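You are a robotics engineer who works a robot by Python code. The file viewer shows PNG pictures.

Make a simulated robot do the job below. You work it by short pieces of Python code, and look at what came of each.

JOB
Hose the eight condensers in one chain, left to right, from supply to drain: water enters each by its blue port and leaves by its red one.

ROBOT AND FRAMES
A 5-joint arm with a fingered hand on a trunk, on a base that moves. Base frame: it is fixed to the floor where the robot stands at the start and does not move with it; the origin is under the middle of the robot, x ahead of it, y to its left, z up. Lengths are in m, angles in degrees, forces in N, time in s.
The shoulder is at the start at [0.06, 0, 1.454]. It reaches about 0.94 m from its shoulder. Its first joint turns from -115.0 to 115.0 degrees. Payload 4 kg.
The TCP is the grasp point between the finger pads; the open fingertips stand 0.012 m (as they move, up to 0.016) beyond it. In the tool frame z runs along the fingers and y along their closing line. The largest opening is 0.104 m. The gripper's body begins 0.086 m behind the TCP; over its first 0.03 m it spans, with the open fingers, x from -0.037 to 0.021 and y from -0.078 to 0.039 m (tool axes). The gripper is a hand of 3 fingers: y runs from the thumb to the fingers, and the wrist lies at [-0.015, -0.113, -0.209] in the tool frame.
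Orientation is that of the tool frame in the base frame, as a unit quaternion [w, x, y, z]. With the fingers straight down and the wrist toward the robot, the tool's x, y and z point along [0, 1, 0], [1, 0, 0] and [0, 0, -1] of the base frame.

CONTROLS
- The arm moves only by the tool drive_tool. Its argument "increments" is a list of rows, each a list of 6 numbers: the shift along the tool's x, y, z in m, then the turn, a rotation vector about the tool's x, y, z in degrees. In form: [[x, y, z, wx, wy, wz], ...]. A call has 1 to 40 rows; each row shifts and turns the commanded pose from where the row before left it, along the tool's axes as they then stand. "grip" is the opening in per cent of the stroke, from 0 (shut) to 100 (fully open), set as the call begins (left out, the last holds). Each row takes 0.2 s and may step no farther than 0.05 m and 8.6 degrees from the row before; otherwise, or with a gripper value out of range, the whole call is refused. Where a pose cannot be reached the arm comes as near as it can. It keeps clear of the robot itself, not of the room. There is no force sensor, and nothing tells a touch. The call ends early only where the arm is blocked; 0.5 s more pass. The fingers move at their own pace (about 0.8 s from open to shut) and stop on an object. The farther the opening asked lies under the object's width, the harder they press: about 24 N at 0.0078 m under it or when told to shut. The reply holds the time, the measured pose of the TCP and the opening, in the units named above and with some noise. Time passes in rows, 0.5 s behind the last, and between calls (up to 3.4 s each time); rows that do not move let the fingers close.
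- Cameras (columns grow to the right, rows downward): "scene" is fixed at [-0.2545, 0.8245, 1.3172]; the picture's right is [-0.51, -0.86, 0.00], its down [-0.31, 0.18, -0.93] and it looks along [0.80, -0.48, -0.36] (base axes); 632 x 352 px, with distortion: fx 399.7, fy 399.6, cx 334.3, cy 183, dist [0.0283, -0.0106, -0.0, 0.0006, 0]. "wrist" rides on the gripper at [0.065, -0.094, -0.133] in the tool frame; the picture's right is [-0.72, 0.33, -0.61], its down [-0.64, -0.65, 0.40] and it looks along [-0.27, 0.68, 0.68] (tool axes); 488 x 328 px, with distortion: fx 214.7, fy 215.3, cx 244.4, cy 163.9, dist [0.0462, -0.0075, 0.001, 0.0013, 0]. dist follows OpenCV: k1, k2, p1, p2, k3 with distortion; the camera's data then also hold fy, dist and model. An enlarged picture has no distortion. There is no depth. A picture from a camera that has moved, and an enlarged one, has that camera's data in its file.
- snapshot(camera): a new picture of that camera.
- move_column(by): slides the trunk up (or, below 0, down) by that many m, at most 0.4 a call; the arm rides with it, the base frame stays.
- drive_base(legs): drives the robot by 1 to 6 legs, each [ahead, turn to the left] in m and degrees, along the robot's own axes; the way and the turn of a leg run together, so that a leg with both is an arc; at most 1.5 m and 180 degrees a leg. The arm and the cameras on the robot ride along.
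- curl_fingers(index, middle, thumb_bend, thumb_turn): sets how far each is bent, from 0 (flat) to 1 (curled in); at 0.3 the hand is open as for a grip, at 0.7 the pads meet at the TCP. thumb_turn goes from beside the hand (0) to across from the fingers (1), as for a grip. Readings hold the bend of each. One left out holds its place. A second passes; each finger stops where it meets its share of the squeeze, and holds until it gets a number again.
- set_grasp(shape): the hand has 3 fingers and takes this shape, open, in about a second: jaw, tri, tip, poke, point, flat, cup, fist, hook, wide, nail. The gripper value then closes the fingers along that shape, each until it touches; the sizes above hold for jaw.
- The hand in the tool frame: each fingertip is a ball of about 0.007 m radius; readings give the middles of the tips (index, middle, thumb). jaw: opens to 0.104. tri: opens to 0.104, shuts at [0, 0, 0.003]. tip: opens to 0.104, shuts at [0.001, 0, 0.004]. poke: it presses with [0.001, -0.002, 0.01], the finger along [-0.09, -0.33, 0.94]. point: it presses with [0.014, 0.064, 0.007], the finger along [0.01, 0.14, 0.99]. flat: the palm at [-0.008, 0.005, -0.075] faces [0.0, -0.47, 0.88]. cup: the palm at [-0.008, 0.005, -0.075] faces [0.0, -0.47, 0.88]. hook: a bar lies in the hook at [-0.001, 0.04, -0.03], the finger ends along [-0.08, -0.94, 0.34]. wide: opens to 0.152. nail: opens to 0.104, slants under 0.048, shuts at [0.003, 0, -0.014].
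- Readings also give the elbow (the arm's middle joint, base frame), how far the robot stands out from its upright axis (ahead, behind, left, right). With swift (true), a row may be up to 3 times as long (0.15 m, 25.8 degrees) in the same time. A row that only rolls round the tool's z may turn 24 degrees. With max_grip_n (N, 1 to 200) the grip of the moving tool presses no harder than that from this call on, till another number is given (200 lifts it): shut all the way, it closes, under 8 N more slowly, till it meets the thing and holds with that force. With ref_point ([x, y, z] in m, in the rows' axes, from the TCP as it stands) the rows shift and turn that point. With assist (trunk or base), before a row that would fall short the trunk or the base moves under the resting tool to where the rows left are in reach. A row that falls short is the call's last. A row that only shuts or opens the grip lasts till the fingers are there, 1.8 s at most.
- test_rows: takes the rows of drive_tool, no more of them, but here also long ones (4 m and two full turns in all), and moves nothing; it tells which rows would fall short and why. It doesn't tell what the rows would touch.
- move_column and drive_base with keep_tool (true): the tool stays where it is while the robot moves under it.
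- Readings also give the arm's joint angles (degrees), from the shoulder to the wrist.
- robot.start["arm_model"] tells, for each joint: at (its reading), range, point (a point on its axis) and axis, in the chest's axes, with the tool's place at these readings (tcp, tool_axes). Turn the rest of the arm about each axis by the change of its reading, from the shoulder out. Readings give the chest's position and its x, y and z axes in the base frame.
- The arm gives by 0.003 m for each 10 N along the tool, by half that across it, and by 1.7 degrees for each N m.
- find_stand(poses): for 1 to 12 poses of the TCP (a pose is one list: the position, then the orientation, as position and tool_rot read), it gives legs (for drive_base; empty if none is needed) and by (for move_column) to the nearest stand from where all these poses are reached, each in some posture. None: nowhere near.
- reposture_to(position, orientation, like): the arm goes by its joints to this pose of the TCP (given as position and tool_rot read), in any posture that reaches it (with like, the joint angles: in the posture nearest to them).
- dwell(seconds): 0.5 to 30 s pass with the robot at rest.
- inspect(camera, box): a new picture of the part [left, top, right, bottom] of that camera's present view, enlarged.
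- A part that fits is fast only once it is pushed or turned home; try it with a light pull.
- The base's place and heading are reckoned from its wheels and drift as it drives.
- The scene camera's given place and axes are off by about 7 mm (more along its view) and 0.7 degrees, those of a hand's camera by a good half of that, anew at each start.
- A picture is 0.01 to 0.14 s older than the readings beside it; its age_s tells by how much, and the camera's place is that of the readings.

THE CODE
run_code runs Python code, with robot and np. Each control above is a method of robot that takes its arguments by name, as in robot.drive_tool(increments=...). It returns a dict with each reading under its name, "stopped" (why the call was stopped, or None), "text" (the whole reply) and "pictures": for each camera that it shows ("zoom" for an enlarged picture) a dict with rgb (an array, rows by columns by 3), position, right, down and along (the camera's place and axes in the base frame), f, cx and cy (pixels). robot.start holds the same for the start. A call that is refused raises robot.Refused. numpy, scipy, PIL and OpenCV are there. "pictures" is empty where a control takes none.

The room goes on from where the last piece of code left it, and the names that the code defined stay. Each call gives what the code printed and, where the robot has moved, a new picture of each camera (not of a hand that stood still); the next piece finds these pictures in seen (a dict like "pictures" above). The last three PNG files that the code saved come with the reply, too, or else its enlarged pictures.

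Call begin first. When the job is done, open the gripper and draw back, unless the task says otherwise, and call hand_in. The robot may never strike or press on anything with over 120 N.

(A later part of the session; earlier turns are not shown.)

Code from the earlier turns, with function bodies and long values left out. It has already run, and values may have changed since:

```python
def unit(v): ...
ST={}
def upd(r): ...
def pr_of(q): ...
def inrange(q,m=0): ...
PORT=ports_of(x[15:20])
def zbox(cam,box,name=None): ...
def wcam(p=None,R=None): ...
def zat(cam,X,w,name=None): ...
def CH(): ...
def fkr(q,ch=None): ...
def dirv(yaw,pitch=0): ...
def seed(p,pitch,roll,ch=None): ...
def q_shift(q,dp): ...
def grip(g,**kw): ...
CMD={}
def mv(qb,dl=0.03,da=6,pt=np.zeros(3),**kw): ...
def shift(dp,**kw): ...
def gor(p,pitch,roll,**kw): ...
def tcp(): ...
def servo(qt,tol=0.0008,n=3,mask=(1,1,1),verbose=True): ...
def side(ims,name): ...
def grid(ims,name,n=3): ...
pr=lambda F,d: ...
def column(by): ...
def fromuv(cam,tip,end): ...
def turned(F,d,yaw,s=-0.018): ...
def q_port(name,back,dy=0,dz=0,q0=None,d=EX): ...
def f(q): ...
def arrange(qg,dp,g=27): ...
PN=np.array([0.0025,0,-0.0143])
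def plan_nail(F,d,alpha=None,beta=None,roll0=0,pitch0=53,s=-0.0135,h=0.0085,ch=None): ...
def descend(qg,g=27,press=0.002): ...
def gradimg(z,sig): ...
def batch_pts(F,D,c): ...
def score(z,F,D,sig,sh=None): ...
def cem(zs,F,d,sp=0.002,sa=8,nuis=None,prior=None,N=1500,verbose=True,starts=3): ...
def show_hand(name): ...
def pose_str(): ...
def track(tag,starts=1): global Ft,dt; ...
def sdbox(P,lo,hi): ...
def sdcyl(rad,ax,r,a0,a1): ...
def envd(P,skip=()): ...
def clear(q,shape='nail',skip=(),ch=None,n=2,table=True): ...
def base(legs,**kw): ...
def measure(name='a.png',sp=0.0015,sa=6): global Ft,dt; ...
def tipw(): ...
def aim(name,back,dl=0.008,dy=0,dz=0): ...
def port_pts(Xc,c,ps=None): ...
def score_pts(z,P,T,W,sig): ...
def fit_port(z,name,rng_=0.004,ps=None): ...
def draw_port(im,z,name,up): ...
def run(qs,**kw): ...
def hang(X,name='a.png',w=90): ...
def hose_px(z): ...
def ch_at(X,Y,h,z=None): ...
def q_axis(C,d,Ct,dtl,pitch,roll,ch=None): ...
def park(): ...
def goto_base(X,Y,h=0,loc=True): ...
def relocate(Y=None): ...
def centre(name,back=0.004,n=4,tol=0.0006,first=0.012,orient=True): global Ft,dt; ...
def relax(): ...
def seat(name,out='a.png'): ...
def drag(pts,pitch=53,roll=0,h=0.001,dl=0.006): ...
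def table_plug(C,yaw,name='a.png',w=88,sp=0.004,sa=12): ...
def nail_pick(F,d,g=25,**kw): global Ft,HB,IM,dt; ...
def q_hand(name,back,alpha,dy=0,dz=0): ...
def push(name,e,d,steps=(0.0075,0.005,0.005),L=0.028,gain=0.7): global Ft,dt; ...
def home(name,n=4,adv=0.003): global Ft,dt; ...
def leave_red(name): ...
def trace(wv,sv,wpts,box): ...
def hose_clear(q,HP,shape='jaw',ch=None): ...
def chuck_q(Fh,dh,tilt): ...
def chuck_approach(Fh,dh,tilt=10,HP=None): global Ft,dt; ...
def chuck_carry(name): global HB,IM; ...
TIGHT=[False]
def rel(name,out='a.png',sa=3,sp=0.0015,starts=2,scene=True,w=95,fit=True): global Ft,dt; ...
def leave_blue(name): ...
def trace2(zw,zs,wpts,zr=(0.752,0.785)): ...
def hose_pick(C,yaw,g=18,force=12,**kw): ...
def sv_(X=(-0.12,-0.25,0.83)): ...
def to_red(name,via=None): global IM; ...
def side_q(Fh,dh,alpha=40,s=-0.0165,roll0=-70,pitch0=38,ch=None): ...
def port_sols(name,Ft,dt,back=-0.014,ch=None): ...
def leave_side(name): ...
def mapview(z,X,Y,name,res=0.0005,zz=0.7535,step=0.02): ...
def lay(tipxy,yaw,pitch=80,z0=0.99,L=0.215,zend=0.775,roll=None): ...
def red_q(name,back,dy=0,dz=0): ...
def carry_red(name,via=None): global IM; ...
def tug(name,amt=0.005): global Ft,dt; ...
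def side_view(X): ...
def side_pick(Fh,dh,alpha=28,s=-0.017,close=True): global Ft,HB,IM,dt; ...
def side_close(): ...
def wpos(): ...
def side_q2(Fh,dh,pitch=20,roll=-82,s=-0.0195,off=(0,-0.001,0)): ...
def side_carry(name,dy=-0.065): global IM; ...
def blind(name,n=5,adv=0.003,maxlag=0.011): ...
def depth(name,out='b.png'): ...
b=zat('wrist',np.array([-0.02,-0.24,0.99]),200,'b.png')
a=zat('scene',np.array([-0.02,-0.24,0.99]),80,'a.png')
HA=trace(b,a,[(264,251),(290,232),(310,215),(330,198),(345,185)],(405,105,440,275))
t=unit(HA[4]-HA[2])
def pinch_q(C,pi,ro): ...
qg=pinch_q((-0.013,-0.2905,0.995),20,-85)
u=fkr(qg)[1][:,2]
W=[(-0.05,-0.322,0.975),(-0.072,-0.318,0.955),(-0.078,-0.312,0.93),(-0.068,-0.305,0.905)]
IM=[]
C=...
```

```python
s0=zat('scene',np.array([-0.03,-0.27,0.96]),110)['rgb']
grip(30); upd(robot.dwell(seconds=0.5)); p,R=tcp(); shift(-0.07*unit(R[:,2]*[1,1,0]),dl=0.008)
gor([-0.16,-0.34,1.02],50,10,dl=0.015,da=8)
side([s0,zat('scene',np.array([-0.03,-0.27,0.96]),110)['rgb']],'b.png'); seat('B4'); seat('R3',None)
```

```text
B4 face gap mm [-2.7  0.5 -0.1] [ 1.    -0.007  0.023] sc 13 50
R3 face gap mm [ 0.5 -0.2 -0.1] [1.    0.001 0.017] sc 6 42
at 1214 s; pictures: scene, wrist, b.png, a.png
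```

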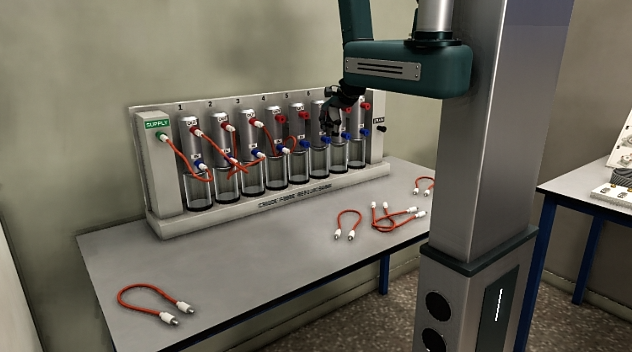

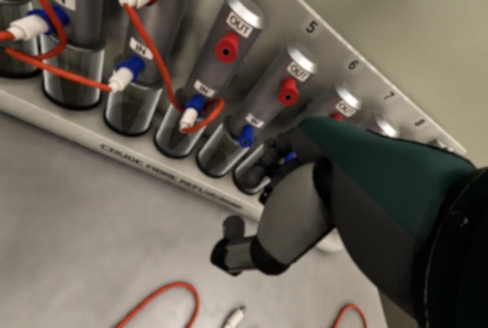

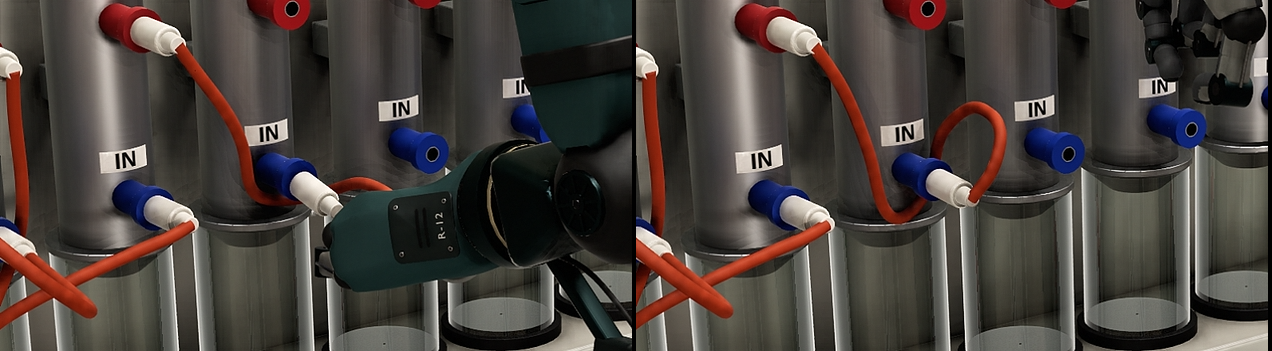

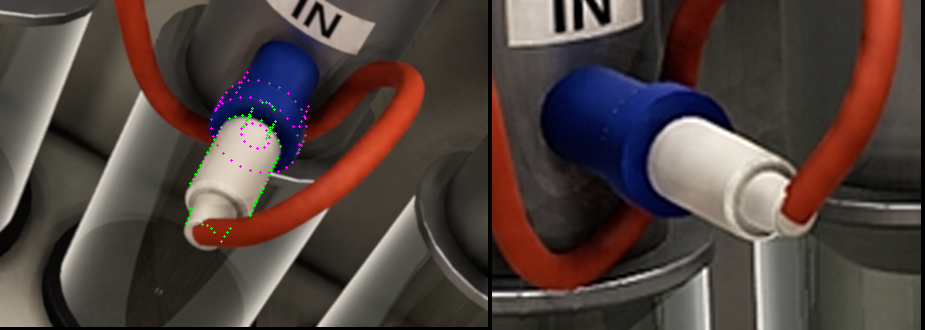

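```python
PP=np.array([0.003,0,-0.0075])
def poke_q(name,gap,pi,ro,dy=0,dz=0):
    C=PORT[name]+[-0.0395-gap,dy,dz]; P=C.copy()
    for _ in range(3): q=seed(P,pi,ro); p,R=fkr(q); P=C-R@PP
    assert inrange(q,1),q; return q
for pi,ro in [(25,150),(22,140),(28,165),(28,-165)]:
    q=poke_q('B4',0,pi,ro); p,R=fkr(q); print(pi,ro,q.round(),R.T.round(2).tolist(),clear(q,skip=('B4',),n=3))
q=poke_q('B4',0.06,25,155); grip(0,max_grip_n=24); gor([-0.15,-0.30,1.0],45,90,dl=0.015,da=9); mv(q,dl=0.012,da=8)
mv(poke_q('B4',0.015,25,155),dl=0.006); servo(poke_q('B4',0.015,25,155))
side([zat('wrist',PORT['B4']-[0.04,0,0],110)['rgb'],zat('scene',PORT['B4']-[0.04,0,0],60)['rgb']],'a.png')
```

```text
25 150 [ -5.  90. 105. -80. 150.] [[0.31, -0.84, 0.45], [0.3, -0.37, -0.88], [0.9, 0.4, 0.13]] [(63, 'c4', 24), (71, 'pB3', 22), (71, 'R4', 22)]
22 140 [ -4.  92. 103. -83. 140.] [[0.32, -0.74, 0.6], [0.38, -0.48, -0.79], [0.87, 0.47, 0.13]] [(62, 'c4', 24), (66, 'B5', 25), (67, 'pB3', 22)]
28 165 [ -6.  88. 107. -77. 165.] [[0.24, -0.94, 0.23], [0.19, -0.18, -0.96], [0.95, 0.28, 0.14]] [(64, 'c4', 24), (65, 'R4', 22), (77, 'pB3', 21)]
28 -165 [  -7.   86.  108.  -76. -165.] [[0.03, -0.97, -0.23], [0.13, 0.23, -0.96], [0.99, 0.0, 0.14]] [(63, 'R4', 22), (65, 'c4', 24), (65, 'pB3', 28)]
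servo err [ 0.4  0.  -0.1]
at 1224 s; pictures: scene, wrist, a.png
```

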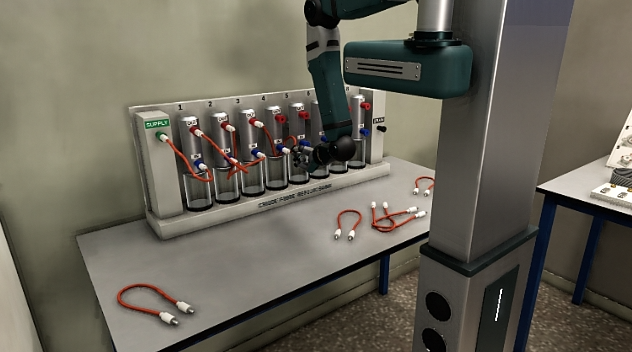

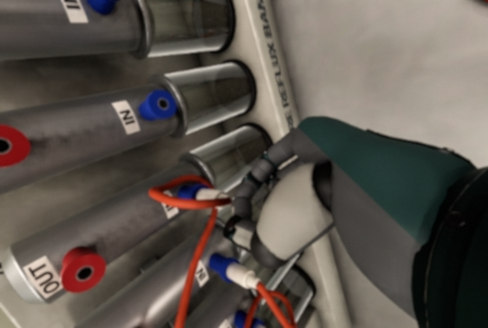

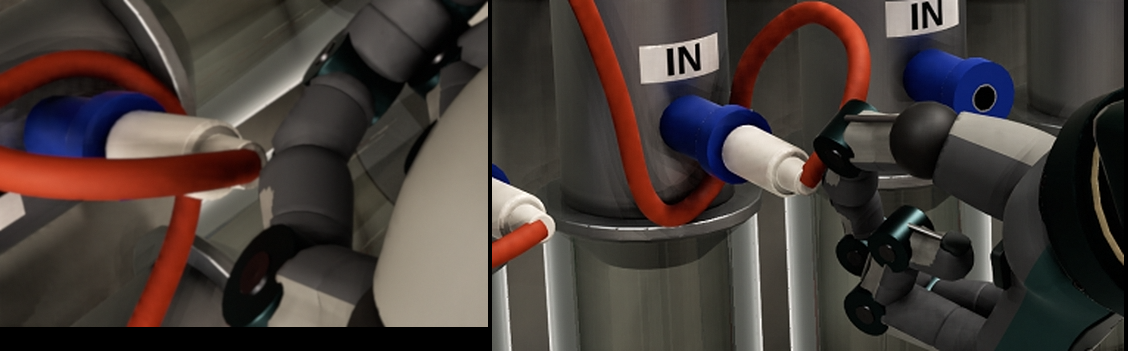

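```python
def poke(name,n=9,first=0.008,extra=0.0085):
    lag0=(tcp()[0]-fkr(CMD['q'])[0])[0]; shift([first,0,0],dl=0.003); IM=[]
    for i in range(n):
        shift([0.003,0,0],dl=0.0015); p,R=tcp(); lag=p-fkr(CMD['q'])[0]; print('pad',((p+R@PP-PORT[name])*1000).round(1),'lag',(lag*1000).round(1))
        IM.append(zat('wrist',PORT[name]-[0.025,0,0],90)['rgb'])
        if lag0-lag[0]>extra: break
    grid([IM[0],IM[len(IM)//2],IM[-2],IM[-1]],'a.png',2); zat('scene',PORT[name]-[0.03,0,0],60,'b.png')
poke('B4',n=7,extra=0.007)
```

```text
pad [-44.2  -0.1   1.8] lag [-4.2  2.7 -1.2]
pad [-43.6   0.    0.9] lag [-5.7  3.2 -0.5]
pad [-42.   -2.3   1.3] lag [-6.   1.5 -0.9]
pad [-40.3  -1.5   0. ] lag [-7.2  2.5 -2.2]
pad [-38.4  -1.6  -0.5] lag [-7.2  1.5 -3.1]
pad [-38.5  -1.7  -0.9] lag [-10.1   1.4  -3.6]
pad [-36.5  -2.6  -0.4] lag [-12.5   0.5  -4. ]
at 1230 s; pictures: scene, wrist, a.png, b.png
```

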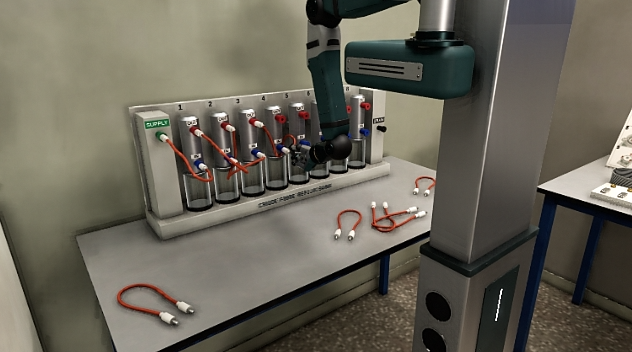

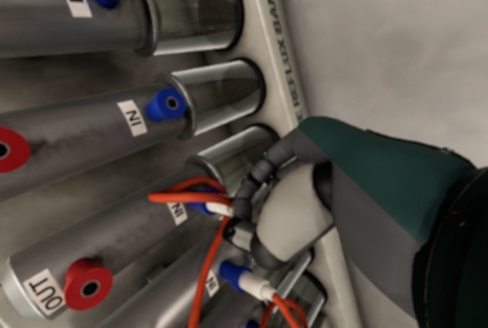

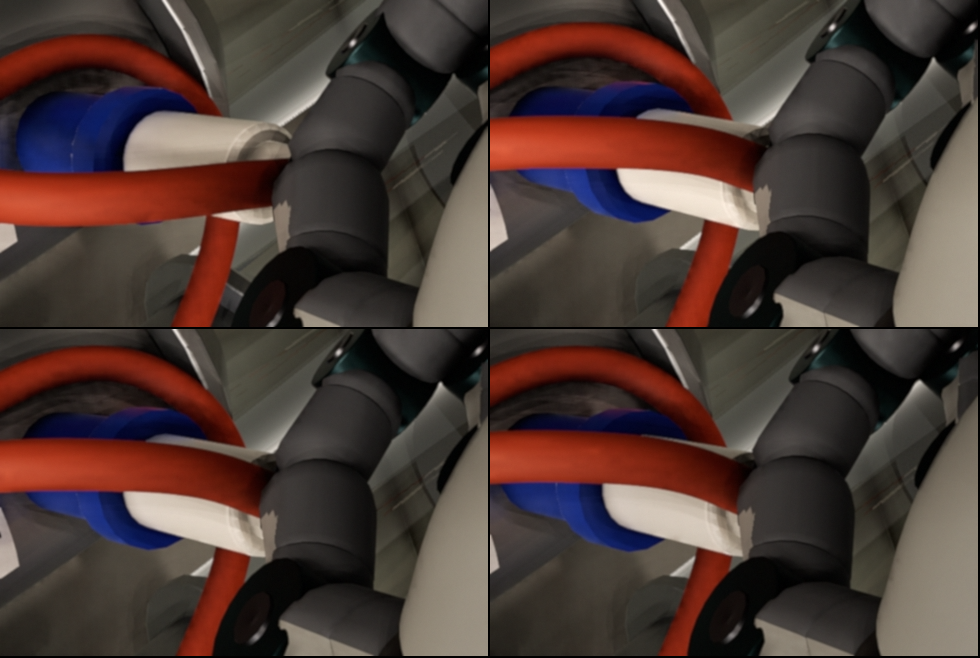

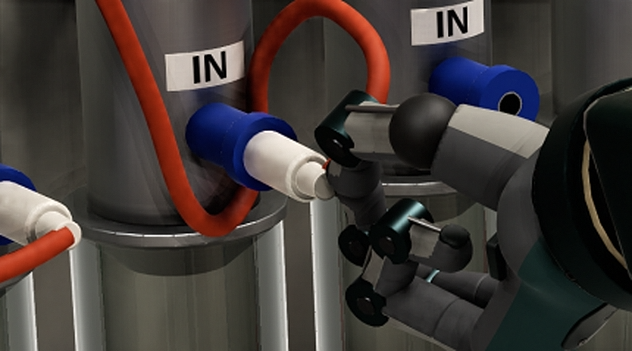

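```python
shift([-0.035,0,0],dl=0.006); shift([-0.04,-0.02,0.02],dl=0.012)
gor(PORT['B4']+[-0.11,-0.085,0.06],58,30,dl=0.015,da=9); seat('B4'); 
gor(PORT['B4']+[-0.07,-0.06,0.03],58,30,dl=0.015,da=9); seat('B4','b.png')
```

```text
B4 face gap mm [ 1.  -0.1 -0.1] [ 1.    -0.021  0.009] sc 17 47
B4 face gap mm [ 0.6  0.  -0.2] [ 1.    -0.024 -0.001] sc 17 50
at 1241 s; pictures: scene, wrist, a.png, b.png
```

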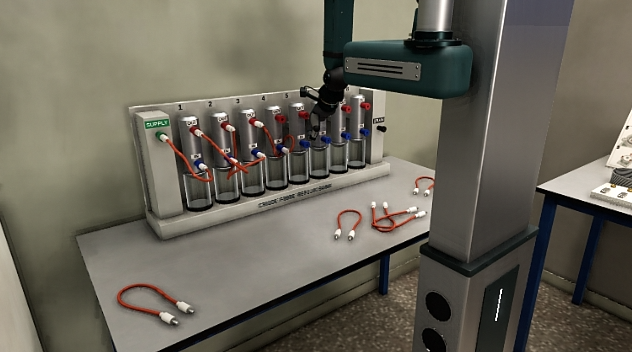

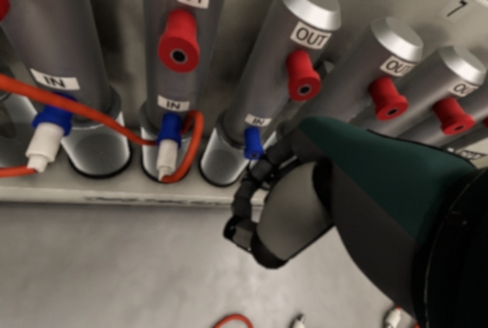

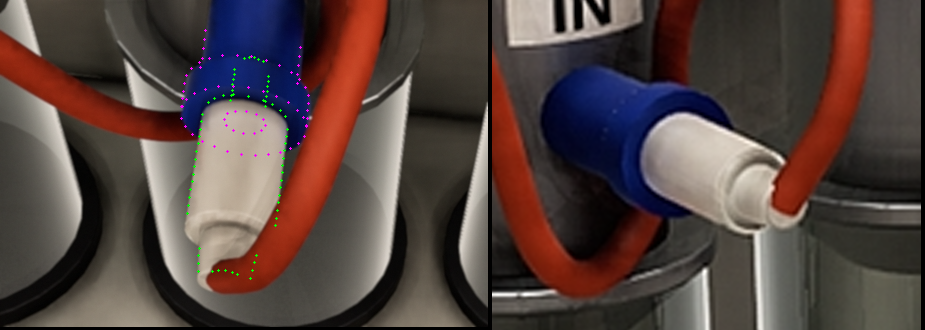

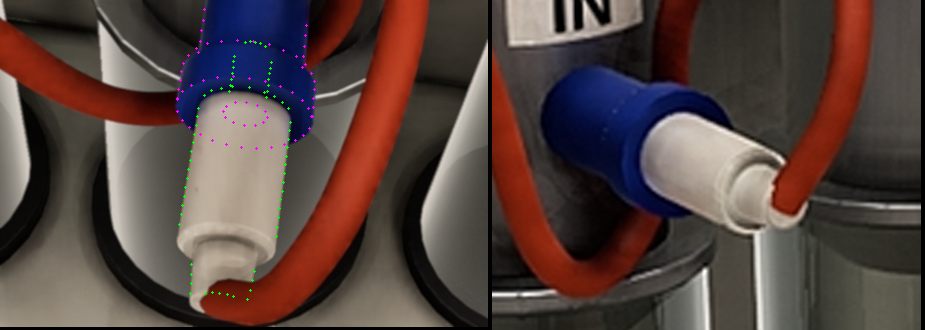

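```python
gor([-0.24,-0.25,1.0],55,15,dl=0.025,grip=20); gor([-0.30,-0.02,0.92],55,10,dl=0.025)
for z in (1.40,1.30,1.25,1.2):
    qg,inf=plan_nail(np.array([-0.189,0.274,0.757]),dirv(122),s=0,beta=0,ch=(np.r_[CH()[0][:2],z],CH()[1])); print(z,qg.round(),inf)
column(-0.08); gor([-0.31,0.08,0.90],55,10,dl=0.025); column(-0.06); gor([-0.22,0.22,0.85],50,-5,dl=0.02)
z=zat('wrist',np.array([-0.2,0.26,0.753]),170,'a.png'); mapview(z,(-0.3,-0.14),(0.33,0.17),'b.png'); print(ST['cp'])
```

```text
1.4 [-56. 126.  12.  -8.  36.] {'err': 18.621, 'alpha': 26.3, 'beta': -6.1, 'sgn': 1, 'ok': True}
1.3 [-56. 100.  45.  -7.  33.] {'err': 0.0, 'alpha': 21.0, 'beta': 0.0, 'sgn': 1, 'ok': True}
1.25 [-56.  90.  58.  -9.  33.] {'err': 0.0, 'alpha': 21.0, 'beta': -0.0, 'sgn': 1, 'ok': True}
1.2 [-56.  81.  67. -10.  33.] {'err': 0.0, 'alpha': 21.0, 'beta': -0.0, 'sgn': 1, 'ok': True}
[0.325  0.2059 1.2619]
at 1255 s; pictures: scene, wrist, a.png, b.png
```

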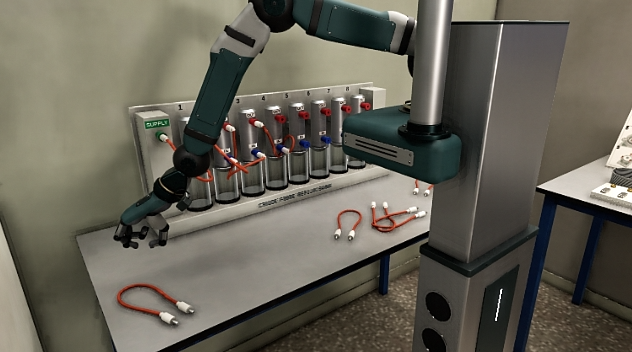

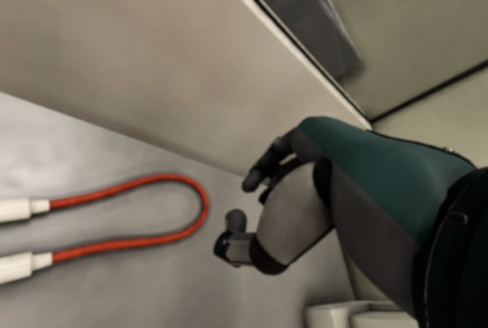

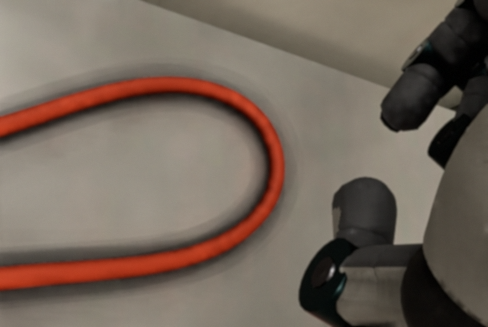

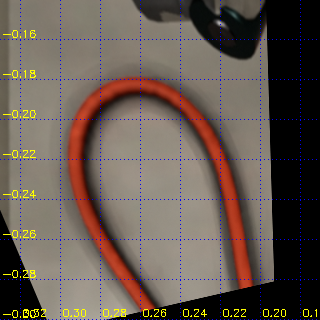

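```python
hose_pick((-0.186,0.276),121,g=18)
pi,ro=pr_of(CMD['q'])
gor([-0.22,0.25,0.87],pi,ro,dl=0.01); gor([-0.29,0.19,0.99],pi,ro,dl=0.012); gor([-0.32,0.05,0.99],pi+5,ro+10,dl=0.012); print(ST['gap'])
column(0.14); gor([-0.30,-0.04,1.0],75,70,dl=0.012,da=5); upd(robot.dwell(seconds=1.5)); print(ST['gap'],tcp()); zat('scene',np.array([-0.27,-0.06,0.88]),220,'a.png');
```

```text
{'err': 0.0, 'alpha': 21.9, 'beta': 0.0, 'sgn': 1, 'ok': True} [(142, 'lwall', 25), (151, 'base', 5)]
at grasp err [ 1.3  0.4 -0.9] tips z [0.0076 0.0337 0.0077]
gap 0.0001
0.0001
0.0001 (array([-0.2994, -0.0384,  1.0068]), array([[ 0.4066,  0.8286, -0.3848],
       [ 0.8778, -0.2378,  0.4157],
       [ 0.253 , -0.5068, -0.8241]]))
at 1281 s; pictures: scene, wrist, a.png
```

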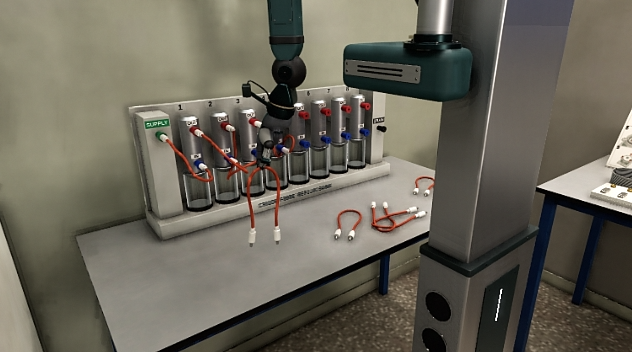

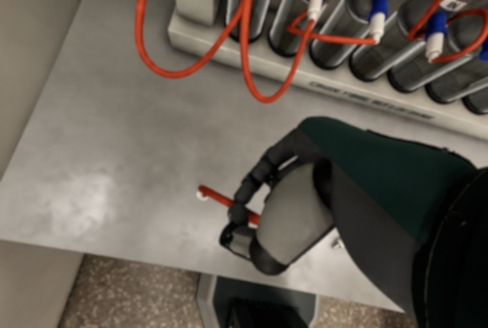

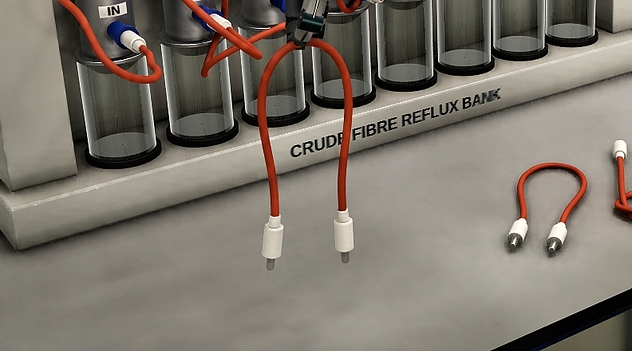

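```python
lay((-0.255,-0.02),112,pitch=82,zend=0.78)
shift([0,0,-0.014],dl=0.006); grip(26); shift([0,0,0.07],dl=0.012)
gor([-0.25,-0.13,0.84],55,12,grip=25,dl=0.02,da=8)
```

```text
[-0.1801 -0.206   0.7872] [0.0466 0.0854 0.057 ] [(24, 'table', 25), (77, 'pB3', 18)]
at 1302 s; pictures: scene, wrist
```

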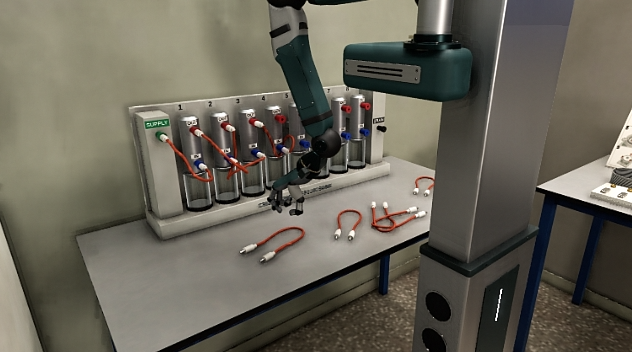

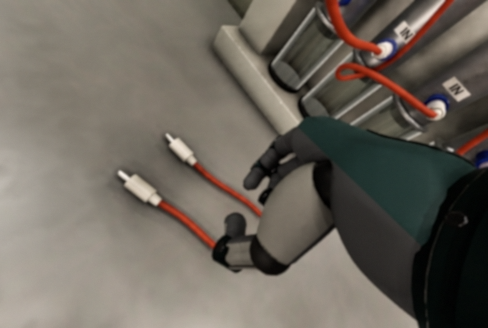

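```python
C,yw=fromuv(wcam(),(119,173),(159,202)); print(C,yw, fromuv(wcam(),(166,134),(194,163)))
F,d,z=table_plug(C,yw)
nail_pick(F,d,beta=0,s=-0.0165); side([table_plug.im,IM[-1]],'a.png')
assert ST['gap']>0.006
carry_red('R4',via=([-0.27,-0.20,0.96],60,25))
```

```text
[-0.2714 -0.0536  0.7575] 107.6740541832953 (array([-0.2027, -0.032 ,  0.7575]), 98.27514118160668)
plug centre [-0.2712 -0.053   0.7575] yaw 105.6 score 34
{'err': 0.0, 'alpha': 21.7, 'beta': 0.0, 'sgn': 1, 'ok': True} [(209, 'pB2', 5), (211, 'base', 5)]
at grasp err [ 1.5  2.1 -0.8] tips z [0.0071 0.0348 0.0082]
picked C [  5.3  -1.8 -12.5] tip [31.5 -3.  -4.1] d [ 0.952 -0.045  0.303] sc 29 gap 0.0068
up C [  5.7  -0.5 -10.4] tip [32.1 -6.2 -5.1] d [ 0.959 -0.208  0.194] sc 27 gap 0.0061
36 (120, 'R4', 22)
carried C [  5.4   0.1 -10.4] tip [ 32.5   2.1 -14.1] d [ 0.988  0.073 -0.134] sc 29 gap 0.0064
score 58.8 shift [-0.5  0.3]
C [  5.5  -1.3 -12.2] tip [ 32.5  -1.6 -17.7] d [ 0.98  -0.009 -0.197]
final [-1. 69. 79. 41. 86.] [(7, 'R4', 20), (15, 'c5', 10), (18, 'R5', 26)]
at 1332 s; pictures: scene, wrist, a.png, b.png
```

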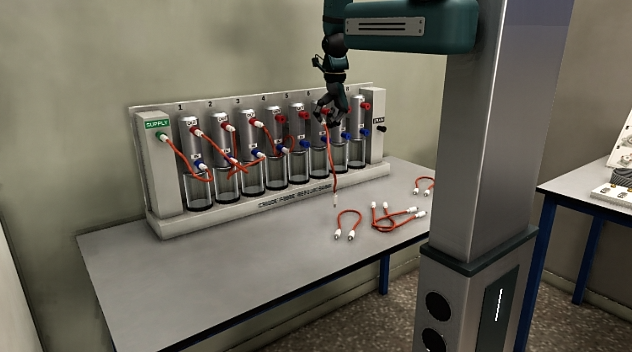

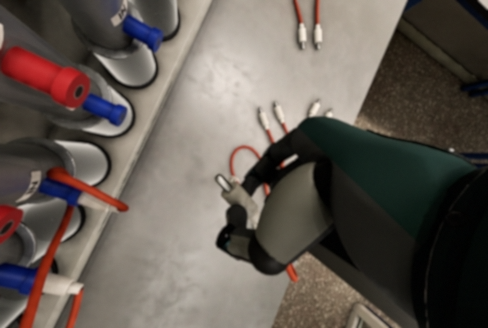

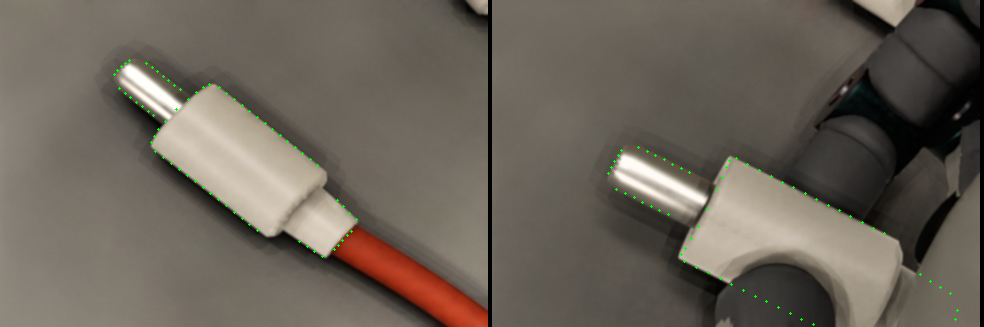

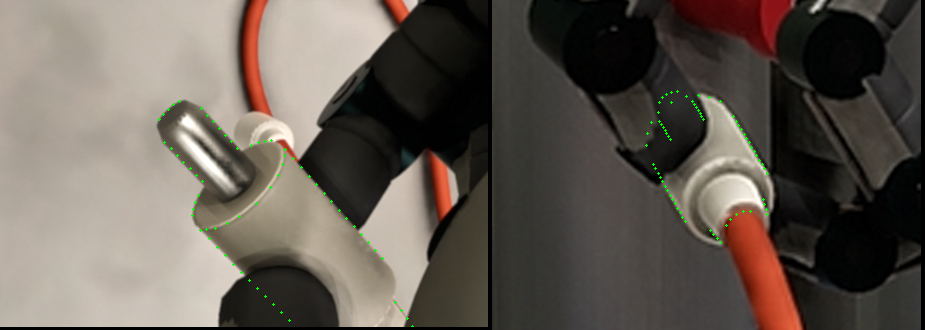

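```python
name='R4'; IM=[]
q2=q_hand(name,0.04,-8,dy=-0.025); mv(q2,dl=0.007,da=2); q3=q_hand(name,0.02,-10,dz=-0.003); mv(q3,dl=0.005,da=2); upd(robot.dwell(seconds=4)); track('there',starts=2)
print('final clear',clear(q_hand(name,-0.014,-10),n=3)); 
TIGHT[0]=False; e,d=centre(name,first=0,orient=False,tol=0.0007,n=5)
```

```text
there C [  5.   -1.5 -12.4] tip [ 31.3  -2.9 -20.2] d [ 0.957 -0.051 -0.285] sc 34 gap 0.0061
final clear [(8, 'R4', 20), (17, 'c5', 10), (20, 'R5', 26)]
tip-port [-19.6   4.5   6.2] yaw -1.6 pitch 6.4 | shift [ 0.8 -0.3 -0.2] sc 6/58 | hand tip [ 31.6  -3.3 -20.9] d [ 0.96 -0.04 -0.28] gap 0.0061 | X -54.3 lag [0.2 3.2 5.3]
tip-port [-3.3  0.  -0.7] yaw -2.3 pitch 7.6 | shift [ 0.9 -0.5 -0.3] sc 18/54 | hand tip [ 31.8  -3.6 -21.5] d [ 0.95 -0.05 -0.29] gap 0.0061 | X -38.3 lag [0.3 4.  4.2]
tip-port [-4.4  2.   4.8] yaw 1.5 pitch 15.5 | shift [ 1.  -0.5 -0.3] sc 17/54 | hand tip [ 32.   -7.6 -23.6] d [ 0.92 -0.18 -0.36] gap 0.0067 | X -39.9 lag [-0.7  4.1  4.3]
tip-port [-2.7 -7.7 -3.1] yaw -12.4 pitch 8.8 | shift [ 0.8 -1.  -0.2] sc 19/41 | hand tip [ 33.    0.2 -25.7] d [ 0.91  0.08 -0.41] gap 0.0067 | X -39.5 lag [-0.2  4.2  4.8]
tip-port [-5.3  0.6  0.5] yaw -10.4 pitch 10.3 | shift [ 1.4 -0.4 -0.4] sc 17/51 | hand tip [ 31.1  -0.9 -25.6] d [ 0.91  0.04 -0.41] gap 0.0072 | X -40.3 lag [-0.   3.1  3.9]
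at 1359 s; pictures: scene, wrist, a.png
```

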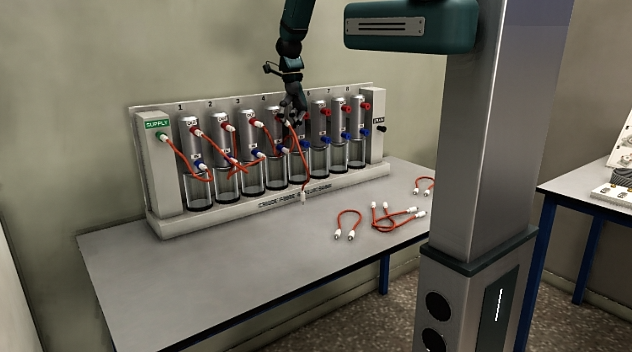

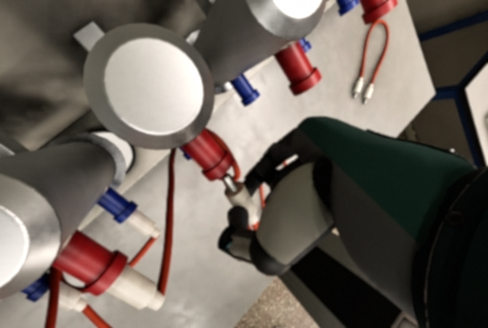

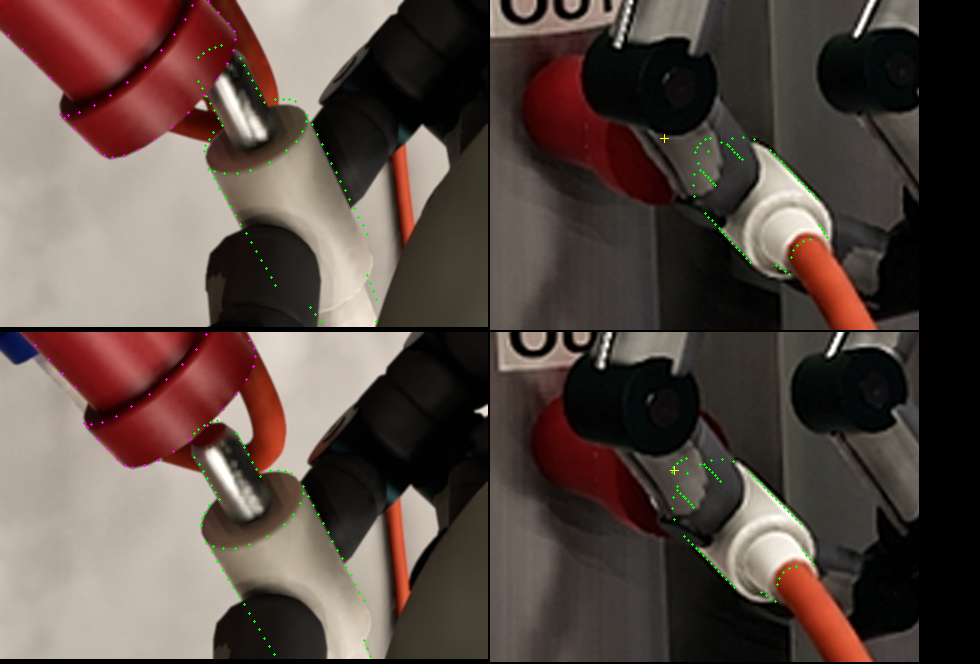

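```python
shift([-0.004,0,0],dl=0.003); upd(robot.dwell(seconds=8))
for i in range(2):
    e,d=rel(name,sa=5); upd(robot.dwell(seconds=0.7))
zbox('scene',[240,100,370,230],'b.png');
```

```text
tip-port [-9.8 -0.5  2.8] yaw -11.9 pitch 14.6 | shift [ 1.2 -0.3 -0.3] sc 14/54 | hand tip [ 29.5  -1.7 -27.3] d [ 0.88  0.01 -0.48] gap 0.0067 | X -43.5 lag [-0.5  3.3  5.5]
tip-port [-9.8 -0.5  2.9] yaw -11.9 pitch 14.7 | shift [ 1.2 -0.3 -0.3] sc 14/56 | hand tip [ 29.5  -1.7 -27.3] d [ 0.88  0.01 -0.48] gap 0.0067 | X -43.6 lag [-0.5  3.3  5.5]
at 1373 s; pictures: scene, wrist, a.png, b.png
```

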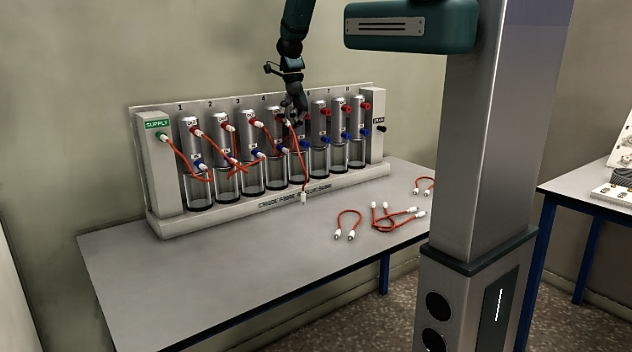

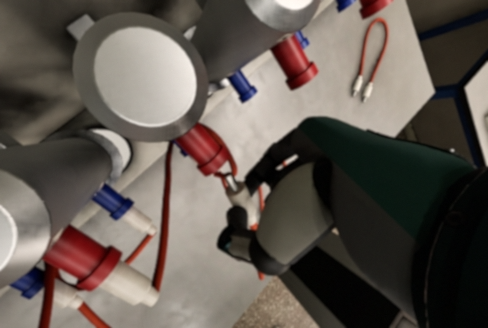

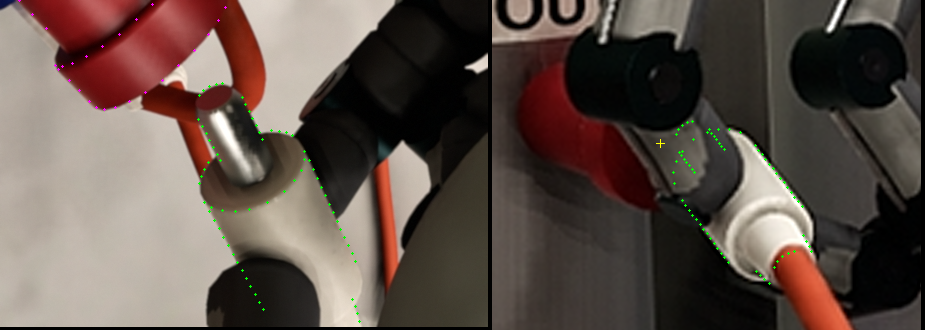

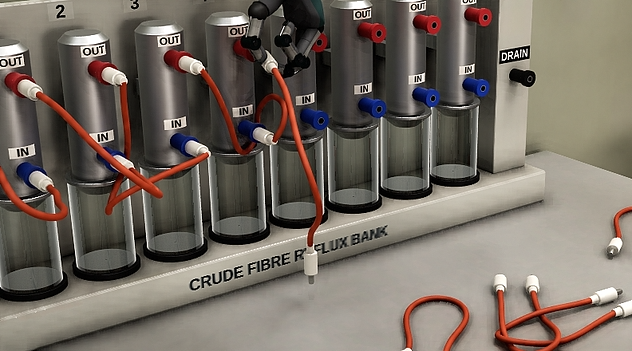

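```python
e,d=centre(name,first=0,orient=False,tol=0.0007,n=5)
if np.hypot(e[1],e[2])<0.0012: e,d=push(name,e,d,steps=(0.0075,0.003),gain=0.6)
```

```text
tip-port [-10.1  -0.6   1.8] yaw -12.0 pitch 13.4 | shift [ 1.2 -0.3 -0.3] sc 14/55 | hand tip [ 29.3  -1.1 -26.5] d [ 0.88  0.03 -0.47] gap 0.0067 | X -43.5 lag [-0.5  3.3  5.5]
tip-port [-4.4  1.2 -0.8] yaw -12.0 pitch 13.1 | shift [ 0.4 -0.3 -0.1] sc 15/52 | hand tip [ 29.3  -0.9 -26.3] d [ 0.89  0.03 -0.46] gap 0.0067 | X -37.8 lag [-0.1  4.5  4.6]
tip-port [-3.1 -0.9 -0.1] yaw -12.3 pitch 14.0 | shift [ 0.8 -0.6 -0.2] sc 18/52 | hand tip [ 29.4  -1.5 -27.2] d [ 0.88  0.02 -0.48] gap 0.0067 | X -36.7 lag [-0.2  3.8  3.6]
tip-port [-3.7  0.   0.7] yaw -12.2 pitch 13.9 | shift [ 0.5 -0.9 -0.1] sc 18/53 | hand tip [ 29.2  -1.3 -26.9] d [ 0.88  0.02 -0.47] gap 0.0067 | X -37.1 lag [0.9 4.2 5. ]
tip-port [-4.  -0.4  1.2] yaw -11.8 pitch 14.7 | shift [ 0.9 -1.2 -0.2] sc 16/48 | hand tip [ 29.6  -1.9 -27.6] d [ 0.88  0.01 -0.48] gap 0.0067 | X -37.9 lag [-0.1  4.   4.8]
at 1377 s; pictures: scene, wrist, a.png
```

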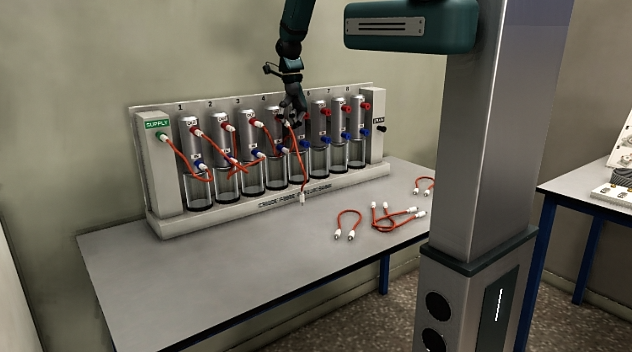

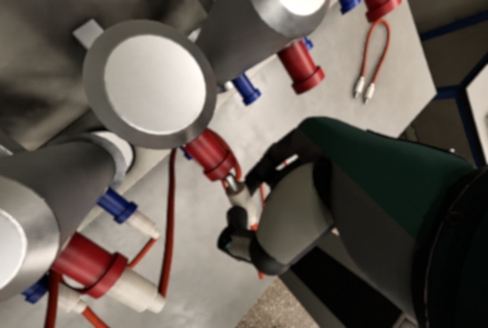

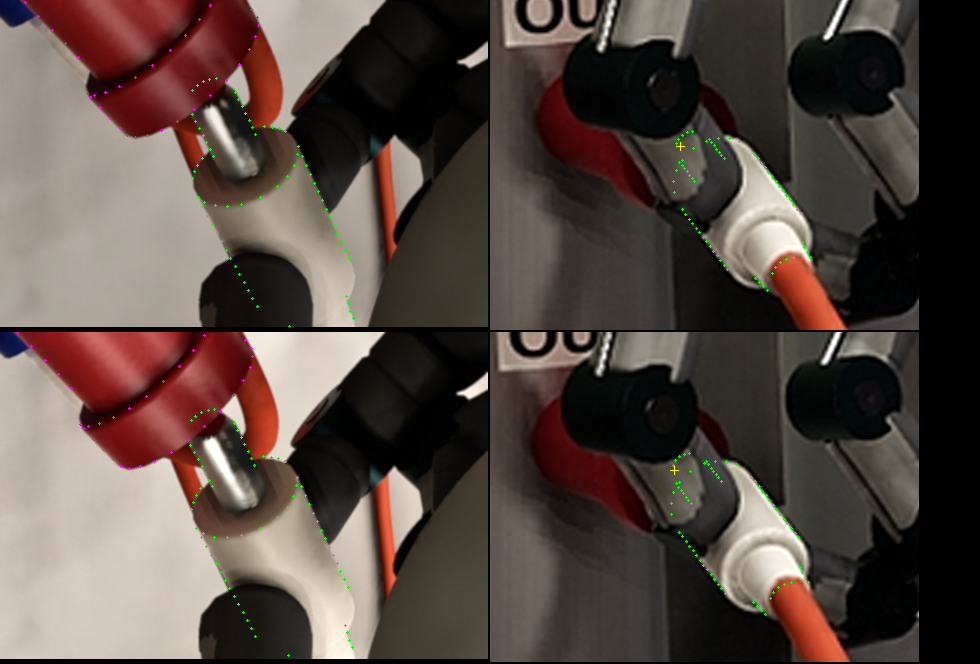

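```python
e,d=rel(name,out=None); Ft,dt=rel.hand
assert np.hypot(e[1],e[2])<0.002
e,d=push(name,e,d,steps=(0.007,0.0025),gain=0.55)
```

```text
tip-port [-4.7  0.1  0.4] yaw -11.7 pitch 14.9 | shift [ 0.9 -1.3 -0.2] sc 17/49 | hand tip [ 29.8  -2.4 -28.1] d [ 0.88  0.01 -0.48] gap 0.0067 | X -38.9 lag [-0.8  4.1  4.5]
tip-port [ 1.3 -0.3 -0.9] yaw -14.3 pitch 14.7 | shift [ 0.5 -0.2 -0.1] sc 19/50 | hand tip [ 28.4  -0.6 -27.8] d [ 0.86  0.04 -0.5 ] gap 0.0068 | X -31.4 lag [-0.3  4.4  4.4]
tip-port [ 2.2 -0.3 -0.6] yaw -7.4 pitch 10.5 | shift [ 0.3 -0.8  0. ] sc 21/47 | hand tip [ 29.7  -2.1 -24.3] d [ 0.92 -0.01 -0.38] gap 0.006 | X -31.2 lag [-2.2  5.   3.4]
at 1383 s; pictures: scene, wrist, a.png
```

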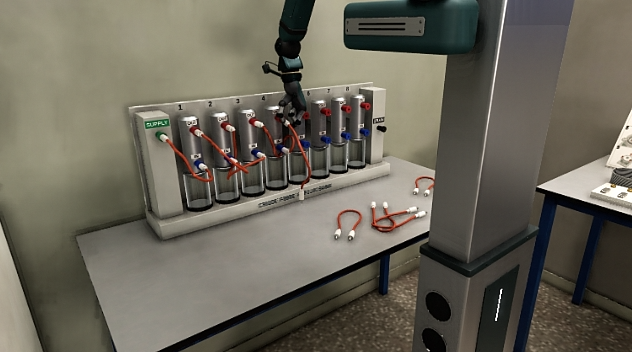

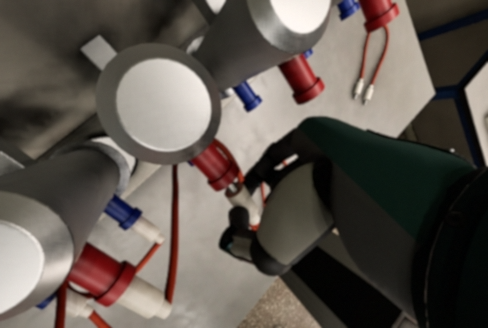

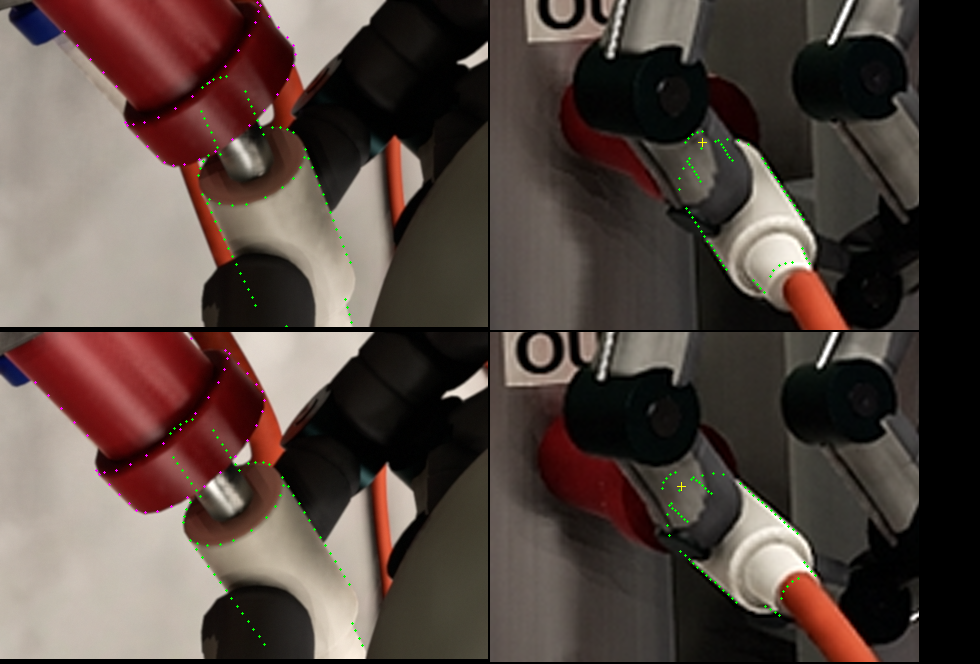

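```python
def push2(name,e,d,steps=(0.003,0.003),L=0.028,gain=0.65):
    global Ft,dt
    IM=[]; push.ok=True
    for adv in steps:
        shift([adv,gain*L*d[1],gain*L*d[2]],dl=0.002)
        e,d=rel(name,out=None,sa=4,fit=False); IM+=rel.im; Ft,dt=rel.hand
        if np.hypot(e[1],e[2])>0.0025 or e[0]<0.0008: print('NOT IN'); push.ok=False; break
    grid(IM[-4:],'a.png',2); return e,d
e,d=push2(name,e,d,steps=(0.003,0.003,0.003))
if push.ok and d[0]>0.99: e,d=home(name,n=5)
```

```text
tip-port [ 3.6 -0.3 -0.9] yaw -2.3 pitch 6.8 | shift [ 0.1 -1.   0.2] sc 24/47 | hand tip [ 29.7  -3.1 -21.3] d [ 0.96 -0.04 -0.29] gap 0.0054 | X -29.3 lag [-3.4  4.6  1.8]
tip-port [ 7.3 -0.1  0.1] yaw -1.2 pitch 3.6 | shift [ 0.4 -0.4 -0. ] sc 20/43 | hand tip [ 31.3  -2.8 -20.1] d [ 0.97 -0.03 -0.23] gap 0.0054 | X -27.0 lag [-3.8  4.1  1.9]
tip-port [ 9.3 -0.2 -0.2] yaw -0.2 pitch 2.2 | shift [ 0.2 -1.2  0.2] sc 21/44 | hand tip [ 30.8  -2.2 -18.5] d [ 0.98 -0.03 -0.21] gap 0.0054 | X -24.3 lag [-3.8  4.3  1. ]
tip-port [12.2  0.2  0.3] yaw -0.2 pitch 1.1 | shift [ 0.3 -1.   0.1] sc 21/37 | hand tip [ 31.1  -2.5 -18.7] d [ 0.98 -0.02 -0.19] gap 0.0053 | X -21.7 lag [-4.9  4.8  1.9]
tip-port [11.9  0.1 -0.1] yaw -0.1 pitch -0.3 | shift [ 0.1 -0.9  0.2] sc 21/37 | hand tip [ 29.2  -2.2 -17.8] d [ 0.99 -0.   -0.17] gap 0.0053 | X -20.0 lag [-5.   4.7  0.9]
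tip-port [11.7  0.  -0.5] yaw -0.2 pitch -0.6 | shift [-0.  -0.9  0.3] sc 21/38 | hand tip [ 28.5  -1.8 -17.1] d [ 0.99  0.   -0.17] gap 0.0056 | X -19.3 lag [-7.1  4.8  1.1]
tip-port [11.6  0.  -0.3] yaw -0.1 pitch -0.5 | shift [ 0.2 -0.5  0.2] sc 22/36 | hand tip [ 27.1  -1.8 -17.1] d [ 0.99 -0.   -0.17] gap 0.0056 | X -18.1 lag [-9.1  4.6  1.3]
tip-port [13.9  0.2 -0.6] yaw 0.8 pitch -0.3 | shift [ 0.3 -0.8  0.1] sc 22/36 | hand tip [ 27.9  -1.9 -17.1] d [ 0.99 -0.02 -0.16] gap 0.0055 | X -16.6 lag [-10.2   4.4   0.3]
at 1392 s; pictures: scene, wrist, a.png
```

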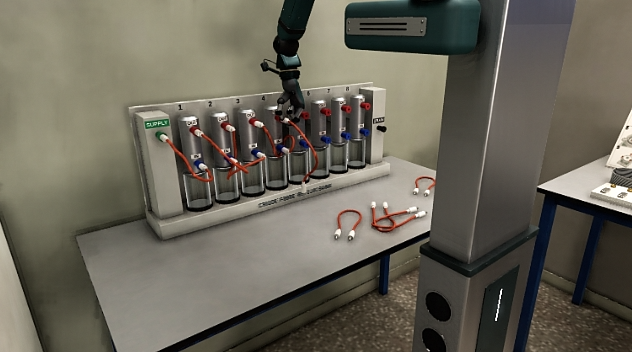

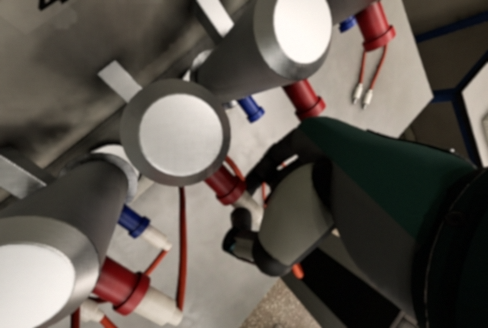

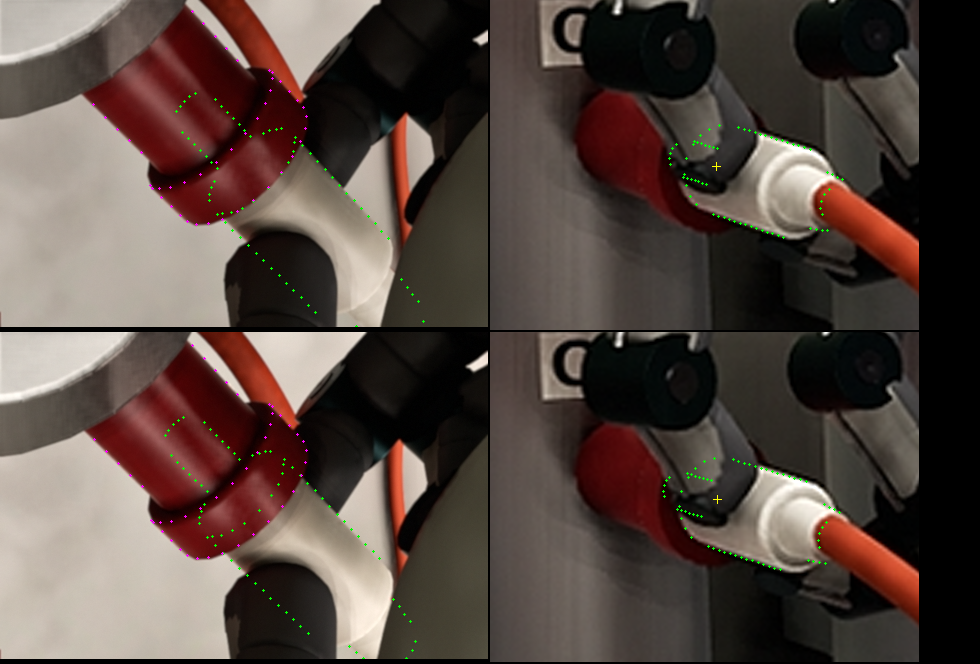

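```python
shift([-0.005,0,0],dl=0.002)
leave_red('R4'); zbox('scene',[240,100,370,230],'a.png');
```

```text
R4 face gap mm [0.2 0.1 0.1] [ 1.    -0.001  0.018] sc 20 57
at 1401 s; pictures: scene, wrist, b.png, a.png
```

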